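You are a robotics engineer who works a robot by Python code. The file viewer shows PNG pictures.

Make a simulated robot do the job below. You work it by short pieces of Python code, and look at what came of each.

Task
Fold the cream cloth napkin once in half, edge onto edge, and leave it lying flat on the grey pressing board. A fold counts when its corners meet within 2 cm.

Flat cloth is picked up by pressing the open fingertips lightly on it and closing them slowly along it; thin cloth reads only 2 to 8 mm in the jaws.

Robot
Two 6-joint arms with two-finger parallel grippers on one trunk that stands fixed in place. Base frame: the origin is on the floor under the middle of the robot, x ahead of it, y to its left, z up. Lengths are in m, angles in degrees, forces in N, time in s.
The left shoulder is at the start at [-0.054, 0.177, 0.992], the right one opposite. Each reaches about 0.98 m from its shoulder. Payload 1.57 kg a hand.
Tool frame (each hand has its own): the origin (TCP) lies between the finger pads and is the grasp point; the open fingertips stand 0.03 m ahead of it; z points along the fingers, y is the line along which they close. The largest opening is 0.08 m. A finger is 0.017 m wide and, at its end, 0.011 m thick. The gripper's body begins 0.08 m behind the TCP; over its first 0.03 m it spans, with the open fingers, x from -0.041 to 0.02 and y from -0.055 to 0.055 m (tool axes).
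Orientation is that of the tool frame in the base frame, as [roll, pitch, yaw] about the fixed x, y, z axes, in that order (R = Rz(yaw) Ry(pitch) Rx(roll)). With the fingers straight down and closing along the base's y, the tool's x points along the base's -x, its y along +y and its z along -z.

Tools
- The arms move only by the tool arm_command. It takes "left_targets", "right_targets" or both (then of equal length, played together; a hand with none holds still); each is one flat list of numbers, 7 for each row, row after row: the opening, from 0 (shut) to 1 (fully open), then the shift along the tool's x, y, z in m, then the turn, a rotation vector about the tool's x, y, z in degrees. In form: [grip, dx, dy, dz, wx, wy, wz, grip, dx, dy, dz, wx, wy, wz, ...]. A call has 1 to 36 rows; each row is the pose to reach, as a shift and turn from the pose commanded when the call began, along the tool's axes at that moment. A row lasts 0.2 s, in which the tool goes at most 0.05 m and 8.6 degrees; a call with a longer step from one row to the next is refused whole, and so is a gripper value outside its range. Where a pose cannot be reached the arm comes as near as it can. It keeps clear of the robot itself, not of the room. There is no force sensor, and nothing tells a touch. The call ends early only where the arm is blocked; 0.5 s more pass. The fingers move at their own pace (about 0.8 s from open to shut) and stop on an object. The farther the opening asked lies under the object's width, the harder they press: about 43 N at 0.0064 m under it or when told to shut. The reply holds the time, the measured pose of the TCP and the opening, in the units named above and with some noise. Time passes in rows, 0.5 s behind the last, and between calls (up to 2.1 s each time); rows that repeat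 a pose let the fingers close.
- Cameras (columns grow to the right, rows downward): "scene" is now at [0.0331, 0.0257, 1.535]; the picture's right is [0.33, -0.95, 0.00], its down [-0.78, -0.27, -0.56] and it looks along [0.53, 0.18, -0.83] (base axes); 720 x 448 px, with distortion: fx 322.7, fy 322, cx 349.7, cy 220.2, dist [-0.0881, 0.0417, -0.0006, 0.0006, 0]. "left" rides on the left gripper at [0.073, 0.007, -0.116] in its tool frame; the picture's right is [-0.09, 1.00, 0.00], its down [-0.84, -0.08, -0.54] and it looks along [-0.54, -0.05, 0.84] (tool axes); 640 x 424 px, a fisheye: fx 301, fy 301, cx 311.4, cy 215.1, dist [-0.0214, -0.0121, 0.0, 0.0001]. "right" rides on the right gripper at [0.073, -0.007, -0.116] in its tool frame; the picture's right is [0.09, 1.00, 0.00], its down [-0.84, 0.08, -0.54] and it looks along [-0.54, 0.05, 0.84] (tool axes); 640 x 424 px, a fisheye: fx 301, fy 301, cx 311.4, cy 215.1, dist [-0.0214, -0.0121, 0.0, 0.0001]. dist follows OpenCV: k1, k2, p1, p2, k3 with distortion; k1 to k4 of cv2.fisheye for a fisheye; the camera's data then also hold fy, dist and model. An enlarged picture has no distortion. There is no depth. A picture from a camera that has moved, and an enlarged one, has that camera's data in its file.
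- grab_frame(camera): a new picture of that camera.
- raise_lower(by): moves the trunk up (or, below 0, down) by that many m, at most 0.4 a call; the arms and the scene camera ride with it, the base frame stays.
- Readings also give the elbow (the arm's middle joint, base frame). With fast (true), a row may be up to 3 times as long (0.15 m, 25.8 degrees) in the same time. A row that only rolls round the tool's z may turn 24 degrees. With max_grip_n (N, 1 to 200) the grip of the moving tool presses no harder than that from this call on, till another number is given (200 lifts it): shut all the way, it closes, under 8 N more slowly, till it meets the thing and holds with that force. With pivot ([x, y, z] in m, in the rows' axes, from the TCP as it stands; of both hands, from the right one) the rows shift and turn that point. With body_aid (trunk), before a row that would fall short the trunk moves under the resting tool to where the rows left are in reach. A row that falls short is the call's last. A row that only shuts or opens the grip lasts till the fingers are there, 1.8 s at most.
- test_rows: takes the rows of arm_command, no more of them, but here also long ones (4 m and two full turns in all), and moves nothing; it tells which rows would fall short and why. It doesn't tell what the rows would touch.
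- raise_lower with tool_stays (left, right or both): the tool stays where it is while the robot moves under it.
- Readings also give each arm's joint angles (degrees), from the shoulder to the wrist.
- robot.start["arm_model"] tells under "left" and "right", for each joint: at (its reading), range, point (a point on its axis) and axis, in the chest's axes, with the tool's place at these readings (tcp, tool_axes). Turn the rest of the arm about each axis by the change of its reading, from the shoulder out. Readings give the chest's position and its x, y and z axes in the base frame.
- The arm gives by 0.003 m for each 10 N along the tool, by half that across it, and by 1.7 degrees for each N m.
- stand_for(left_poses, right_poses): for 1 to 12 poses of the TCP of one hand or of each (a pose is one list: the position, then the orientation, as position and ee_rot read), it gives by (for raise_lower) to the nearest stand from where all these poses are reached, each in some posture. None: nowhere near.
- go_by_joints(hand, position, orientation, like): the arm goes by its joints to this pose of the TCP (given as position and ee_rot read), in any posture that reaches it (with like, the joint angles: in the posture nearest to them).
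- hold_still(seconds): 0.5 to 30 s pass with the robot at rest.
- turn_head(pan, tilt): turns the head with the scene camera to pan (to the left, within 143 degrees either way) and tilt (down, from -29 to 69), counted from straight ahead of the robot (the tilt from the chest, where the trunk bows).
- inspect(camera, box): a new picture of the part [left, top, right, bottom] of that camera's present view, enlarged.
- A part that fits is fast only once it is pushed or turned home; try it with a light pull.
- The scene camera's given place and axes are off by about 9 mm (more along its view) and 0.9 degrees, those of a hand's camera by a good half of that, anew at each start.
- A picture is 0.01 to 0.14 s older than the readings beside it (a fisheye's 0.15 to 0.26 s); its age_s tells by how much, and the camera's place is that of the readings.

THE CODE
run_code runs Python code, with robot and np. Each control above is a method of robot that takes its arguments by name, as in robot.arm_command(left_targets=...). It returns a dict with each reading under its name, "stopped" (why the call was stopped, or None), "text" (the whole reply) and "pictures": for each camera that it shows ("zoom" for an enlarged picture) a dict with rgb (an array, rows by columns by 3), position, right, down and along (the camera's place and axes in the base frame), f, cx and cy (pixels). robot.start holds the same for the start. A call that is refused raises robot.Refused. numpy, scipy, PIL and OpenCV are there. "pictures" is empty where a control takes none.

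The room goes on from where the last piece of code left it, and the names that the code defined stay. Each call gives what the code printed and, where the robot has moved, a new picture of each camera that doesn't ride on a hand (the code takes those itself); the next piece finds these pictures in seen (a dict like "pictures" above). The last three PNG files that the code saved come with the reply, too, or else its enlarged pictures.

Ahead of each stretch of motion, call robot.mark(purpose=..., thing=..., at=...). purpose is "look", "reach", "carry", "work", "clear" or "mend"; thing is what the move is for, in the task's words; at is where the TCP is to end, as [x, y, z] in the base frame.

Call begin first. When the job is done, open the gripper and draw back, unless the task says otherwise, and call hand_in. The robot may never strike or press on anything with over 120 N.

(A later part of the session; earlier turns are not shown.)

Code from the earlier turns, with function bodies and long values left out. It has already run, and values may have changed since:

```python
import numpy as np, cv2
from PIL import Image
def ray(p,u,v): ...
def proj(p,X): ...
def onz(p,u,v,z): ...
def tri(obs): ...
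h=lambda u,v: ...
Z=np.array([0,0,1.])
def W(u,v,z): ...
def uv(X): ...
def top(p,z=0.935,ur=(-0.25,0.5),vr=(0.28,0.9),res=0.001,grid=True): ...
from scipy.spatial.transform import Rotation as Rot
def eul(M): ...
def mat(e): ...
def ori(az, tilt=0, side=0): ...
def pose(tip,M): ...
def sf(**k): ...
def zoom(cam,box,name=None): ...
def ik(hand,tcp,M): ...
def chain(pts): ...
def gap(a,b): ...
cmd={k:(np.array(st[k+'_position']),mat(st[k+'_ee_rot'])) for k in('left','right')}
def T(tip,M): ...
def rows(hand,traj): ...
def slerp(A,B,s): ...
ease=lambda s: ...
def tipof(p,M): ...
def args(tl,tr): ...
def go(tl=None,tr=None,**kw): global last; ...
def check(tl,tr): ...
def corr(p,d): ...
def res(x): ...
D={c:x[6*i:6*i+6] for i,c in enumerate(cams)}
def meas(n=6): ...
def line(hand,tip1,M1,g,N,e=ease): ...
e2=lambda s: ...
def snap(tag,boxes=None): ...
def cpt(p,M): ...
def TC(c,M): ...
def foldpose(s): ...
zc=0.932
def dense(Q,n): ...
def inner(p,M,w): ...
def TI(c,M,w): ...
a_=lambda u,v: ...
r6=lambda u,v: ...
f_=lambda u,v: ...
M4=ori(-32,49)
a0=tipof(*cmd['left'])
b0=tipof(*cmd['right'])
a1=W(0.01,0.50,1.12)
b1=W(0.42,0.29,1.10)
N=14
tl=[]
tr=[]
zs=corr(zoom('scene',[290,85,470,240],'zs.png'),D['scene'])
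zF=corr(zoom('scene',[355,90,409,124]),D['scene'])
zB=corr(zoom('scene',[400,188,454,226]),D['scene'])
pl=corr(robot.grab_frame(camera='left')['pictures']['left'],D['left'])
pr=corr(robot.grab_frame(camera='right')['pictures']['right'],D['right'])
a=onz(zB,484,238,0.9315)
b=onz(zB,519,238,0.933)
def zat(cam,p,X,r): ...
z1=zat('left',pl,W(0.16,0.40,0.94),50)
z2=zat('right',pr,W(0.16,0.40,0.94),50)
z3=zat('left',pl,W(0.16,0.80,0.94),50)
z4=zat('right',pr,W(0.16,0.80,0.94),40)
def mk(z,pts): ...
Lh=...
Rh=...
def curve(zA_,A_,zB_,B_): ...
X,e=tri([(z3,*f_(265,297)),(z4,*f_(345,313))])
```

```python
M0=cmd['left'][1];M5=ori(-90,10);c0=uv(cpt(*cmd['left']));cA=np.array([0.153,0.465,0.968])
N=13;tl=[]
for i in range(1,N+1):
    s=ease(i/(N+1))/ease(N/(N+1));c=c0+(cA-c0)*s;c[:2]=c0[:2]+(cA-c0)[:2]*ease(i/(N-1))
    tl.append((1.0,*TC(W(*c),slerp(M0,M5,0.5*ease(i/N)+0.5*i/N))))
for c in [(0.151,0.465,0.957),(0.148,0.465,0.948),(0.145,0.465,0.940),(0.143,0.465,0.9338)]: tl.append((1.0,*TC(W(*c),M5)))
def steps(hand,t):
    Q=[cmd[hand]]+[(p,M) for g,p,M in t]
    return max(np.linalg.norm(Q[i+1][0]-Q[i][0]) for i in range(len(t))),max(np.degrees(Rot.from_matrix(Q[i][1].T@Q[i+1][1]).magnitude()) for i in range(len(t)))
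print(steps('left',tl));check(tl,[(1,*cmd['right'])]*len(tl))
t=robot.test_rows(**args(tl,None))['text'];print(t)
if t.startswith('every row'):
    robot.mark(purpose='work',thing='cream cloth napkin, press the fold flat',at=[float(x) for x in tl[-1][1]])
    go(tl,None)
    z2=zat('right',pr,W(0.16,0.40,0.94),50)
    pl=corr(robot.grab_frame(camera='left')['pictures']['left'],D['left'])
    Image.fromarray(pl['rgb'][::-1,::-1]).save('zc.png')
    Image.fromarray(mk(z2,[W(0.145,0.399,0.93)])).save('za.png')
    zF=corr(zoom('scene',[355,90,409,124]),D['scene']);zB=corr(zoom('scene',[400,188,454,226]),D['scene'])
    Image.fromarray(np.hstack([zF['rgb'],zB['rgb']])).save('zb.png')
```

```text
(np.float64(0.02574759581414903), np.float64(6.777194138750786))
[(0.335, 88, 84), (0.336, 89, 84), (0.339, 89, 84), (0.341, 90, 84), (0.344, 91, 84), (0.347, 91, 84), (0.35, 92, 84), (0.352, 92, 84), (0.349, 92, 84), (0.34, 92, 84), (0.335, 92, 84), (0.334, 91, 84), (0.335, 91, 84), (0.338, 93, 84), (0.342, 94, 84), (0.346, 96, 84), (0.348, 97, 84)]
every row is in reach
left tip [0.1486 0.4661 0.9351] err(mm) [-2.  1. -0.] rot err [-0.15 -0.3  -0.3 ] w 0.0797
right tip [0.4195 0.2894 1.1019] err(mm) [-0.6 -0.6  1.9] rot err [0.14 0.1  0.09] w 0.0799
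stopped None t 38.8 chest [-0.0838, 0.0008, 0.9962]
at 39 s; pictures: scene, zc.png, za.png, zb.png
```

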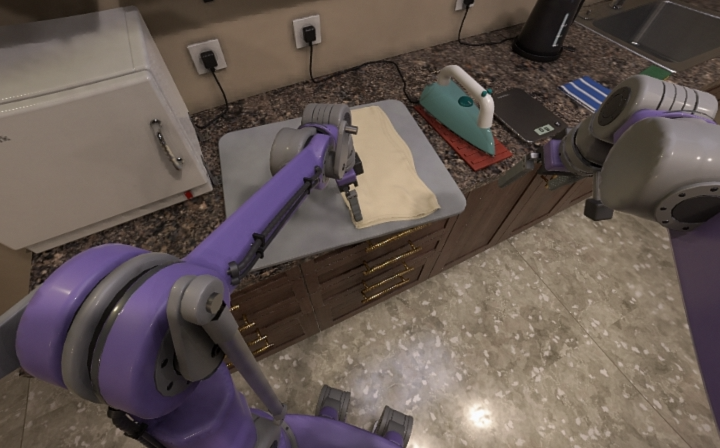

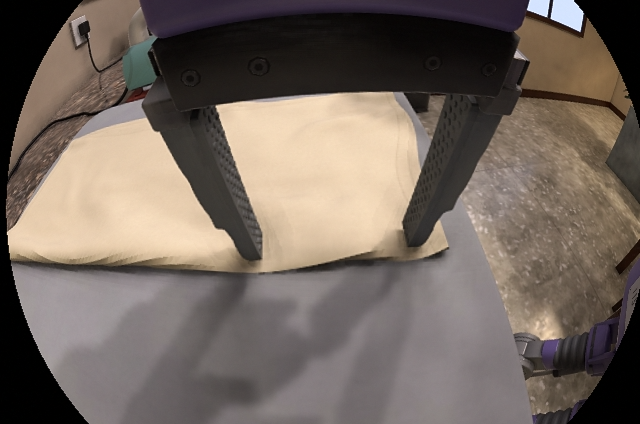

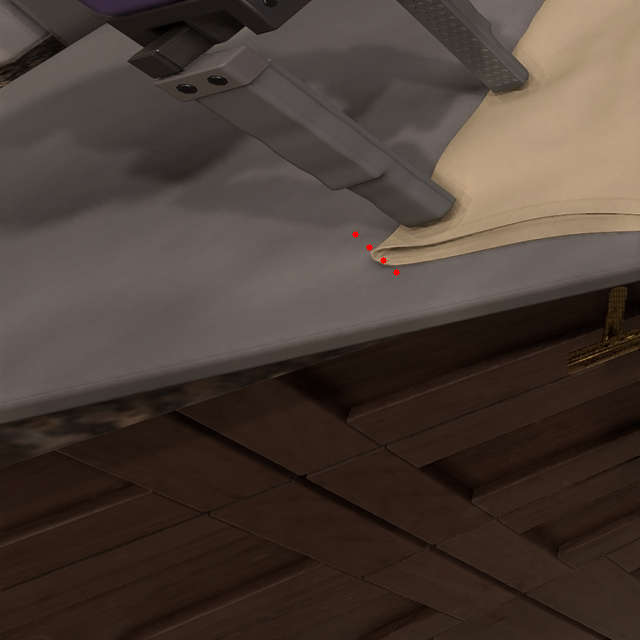

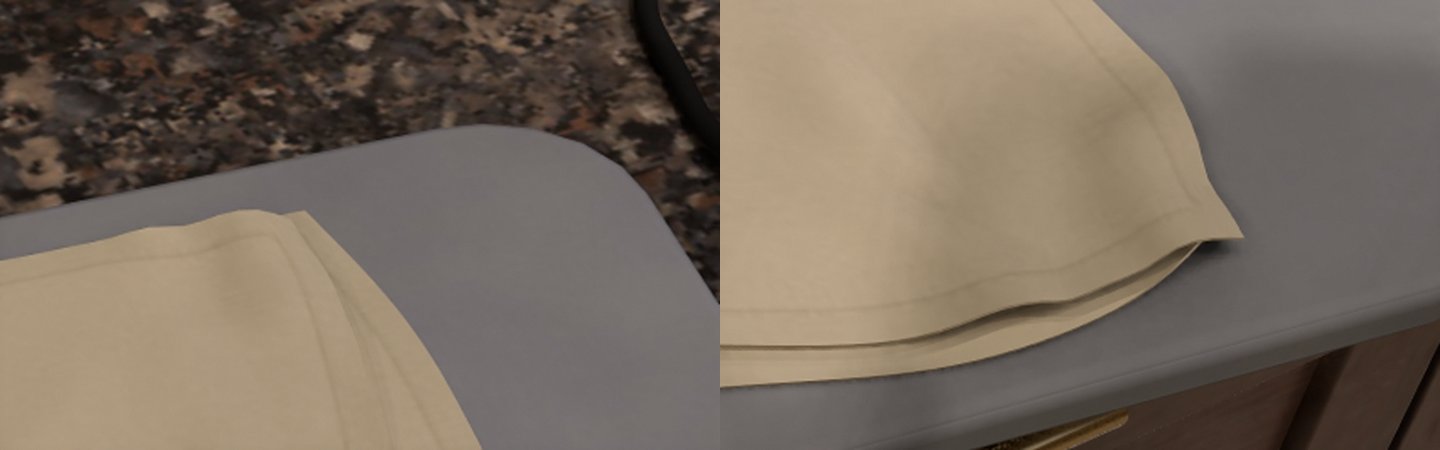

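```python
c0=uv(cpt(*cmd['left']));cA=np.array([0.03,0.45,1.10]);N=9;tl=[]
for i in range(1,N+1):
    c=c0.copy();c[:2]+=(cA-c0)[:2]*ease((i-2)/(N-2));c[2]+=(cA-c0)[2]*ease(i/N)
    tl.append((1.0,*TC(W(*c),M5)))
print(steps('left',tl),robot.test_rows(**args(tl,None))['text'])
robot.mark(purpose='clear',thing='cream cloth napkin',at=[float(x) for x in tl[-1][1]])
go(tl,None)
z2=zat('right',pr,W(0.16,0.40,0.94),50)
pl=corr(robot.grab_frame(camera='left')['pictures']['left'],D['left']);z1=zat('left',pl,W(0.16,0.40,0.94),50)
Image.fromarray(np.hstack([mk(z1,[W(0.15,0.399,0.93)]),mk(z2,[W(0.15,0.399,0.93)])])).save('za.png')
zF=corr(zoom('scene',[355,90,409,124]),D['scene']);zB=corr(zoom('scene',[400,188,454,226]),D['scene'])
Image.fromarray(np.hstack([zF['rgb'],zB['rgb']])).save('zb.png')
zs=corr(zoom('scene',[290,85,470,240],'zs.png'),D['scene'])
```

```text
(np.float64(0.037133418823840754), np.float64(0.0)) every row is in reach
left tip [0.0346 0.4496 1.1011] err(mm) [-3.  -0.5 -0.2] rot err [-0.15 -0.4  -0.3 ] w 0.0797
right tip [0.4194 0.2893 1.1019] err(mm) [-0.6 -0.6  1.9] rot err [0.14 0.1  0.09] w 0.0799
stopped None t 40.9 chest [-0.0839, 0.0008, 0.9961]
at 41 s; pictures: scene, za.png, zb.png, zs.png
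```

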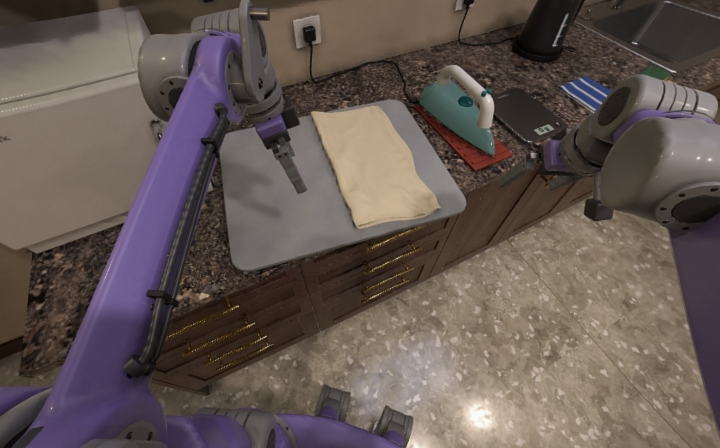

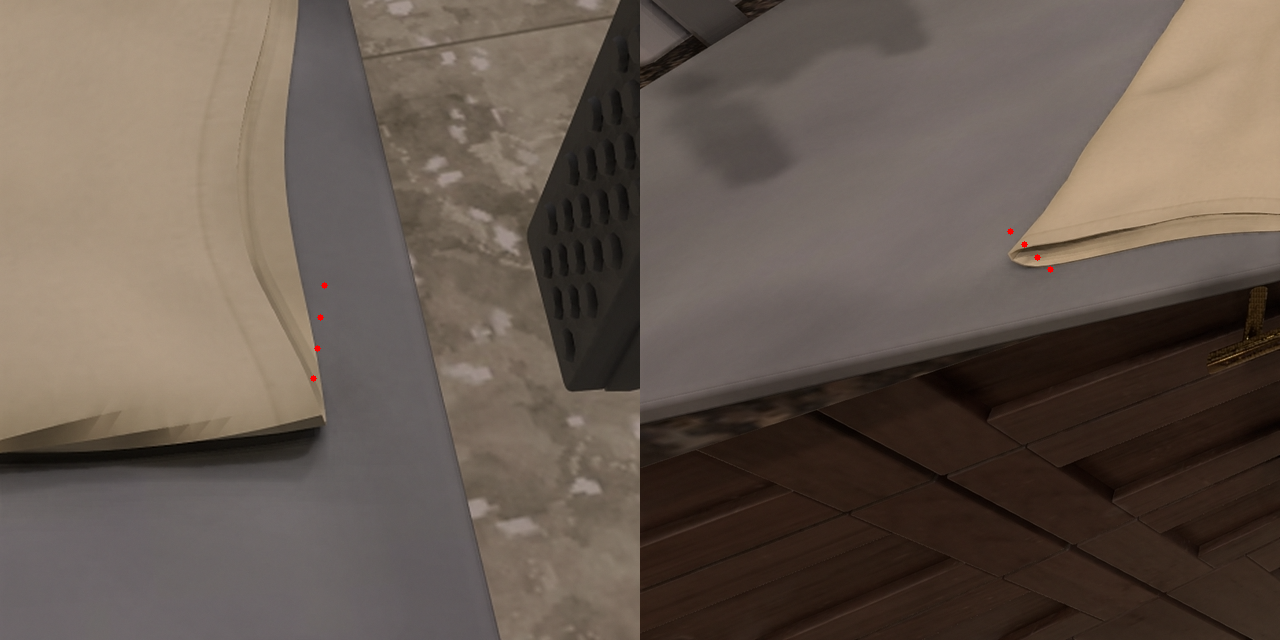

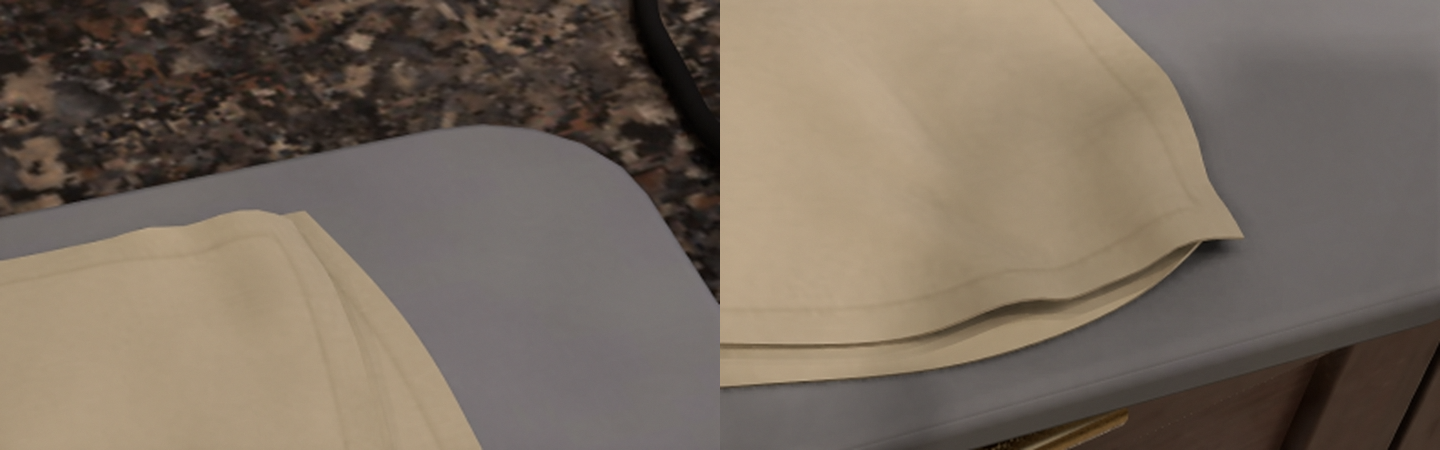

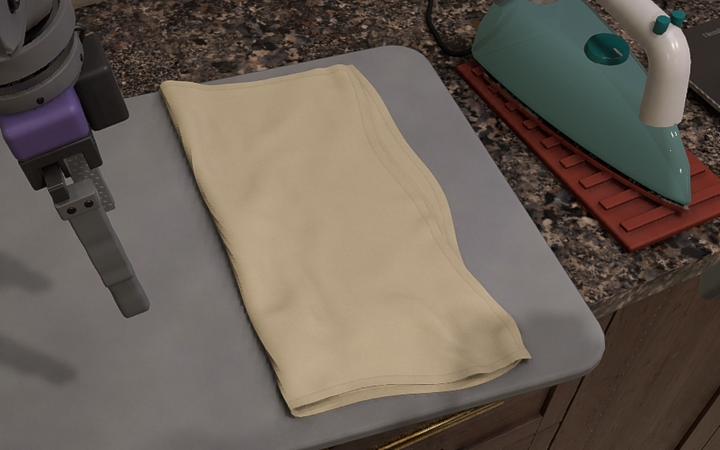

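Request:
hand_in()

```text
Handed in.
```

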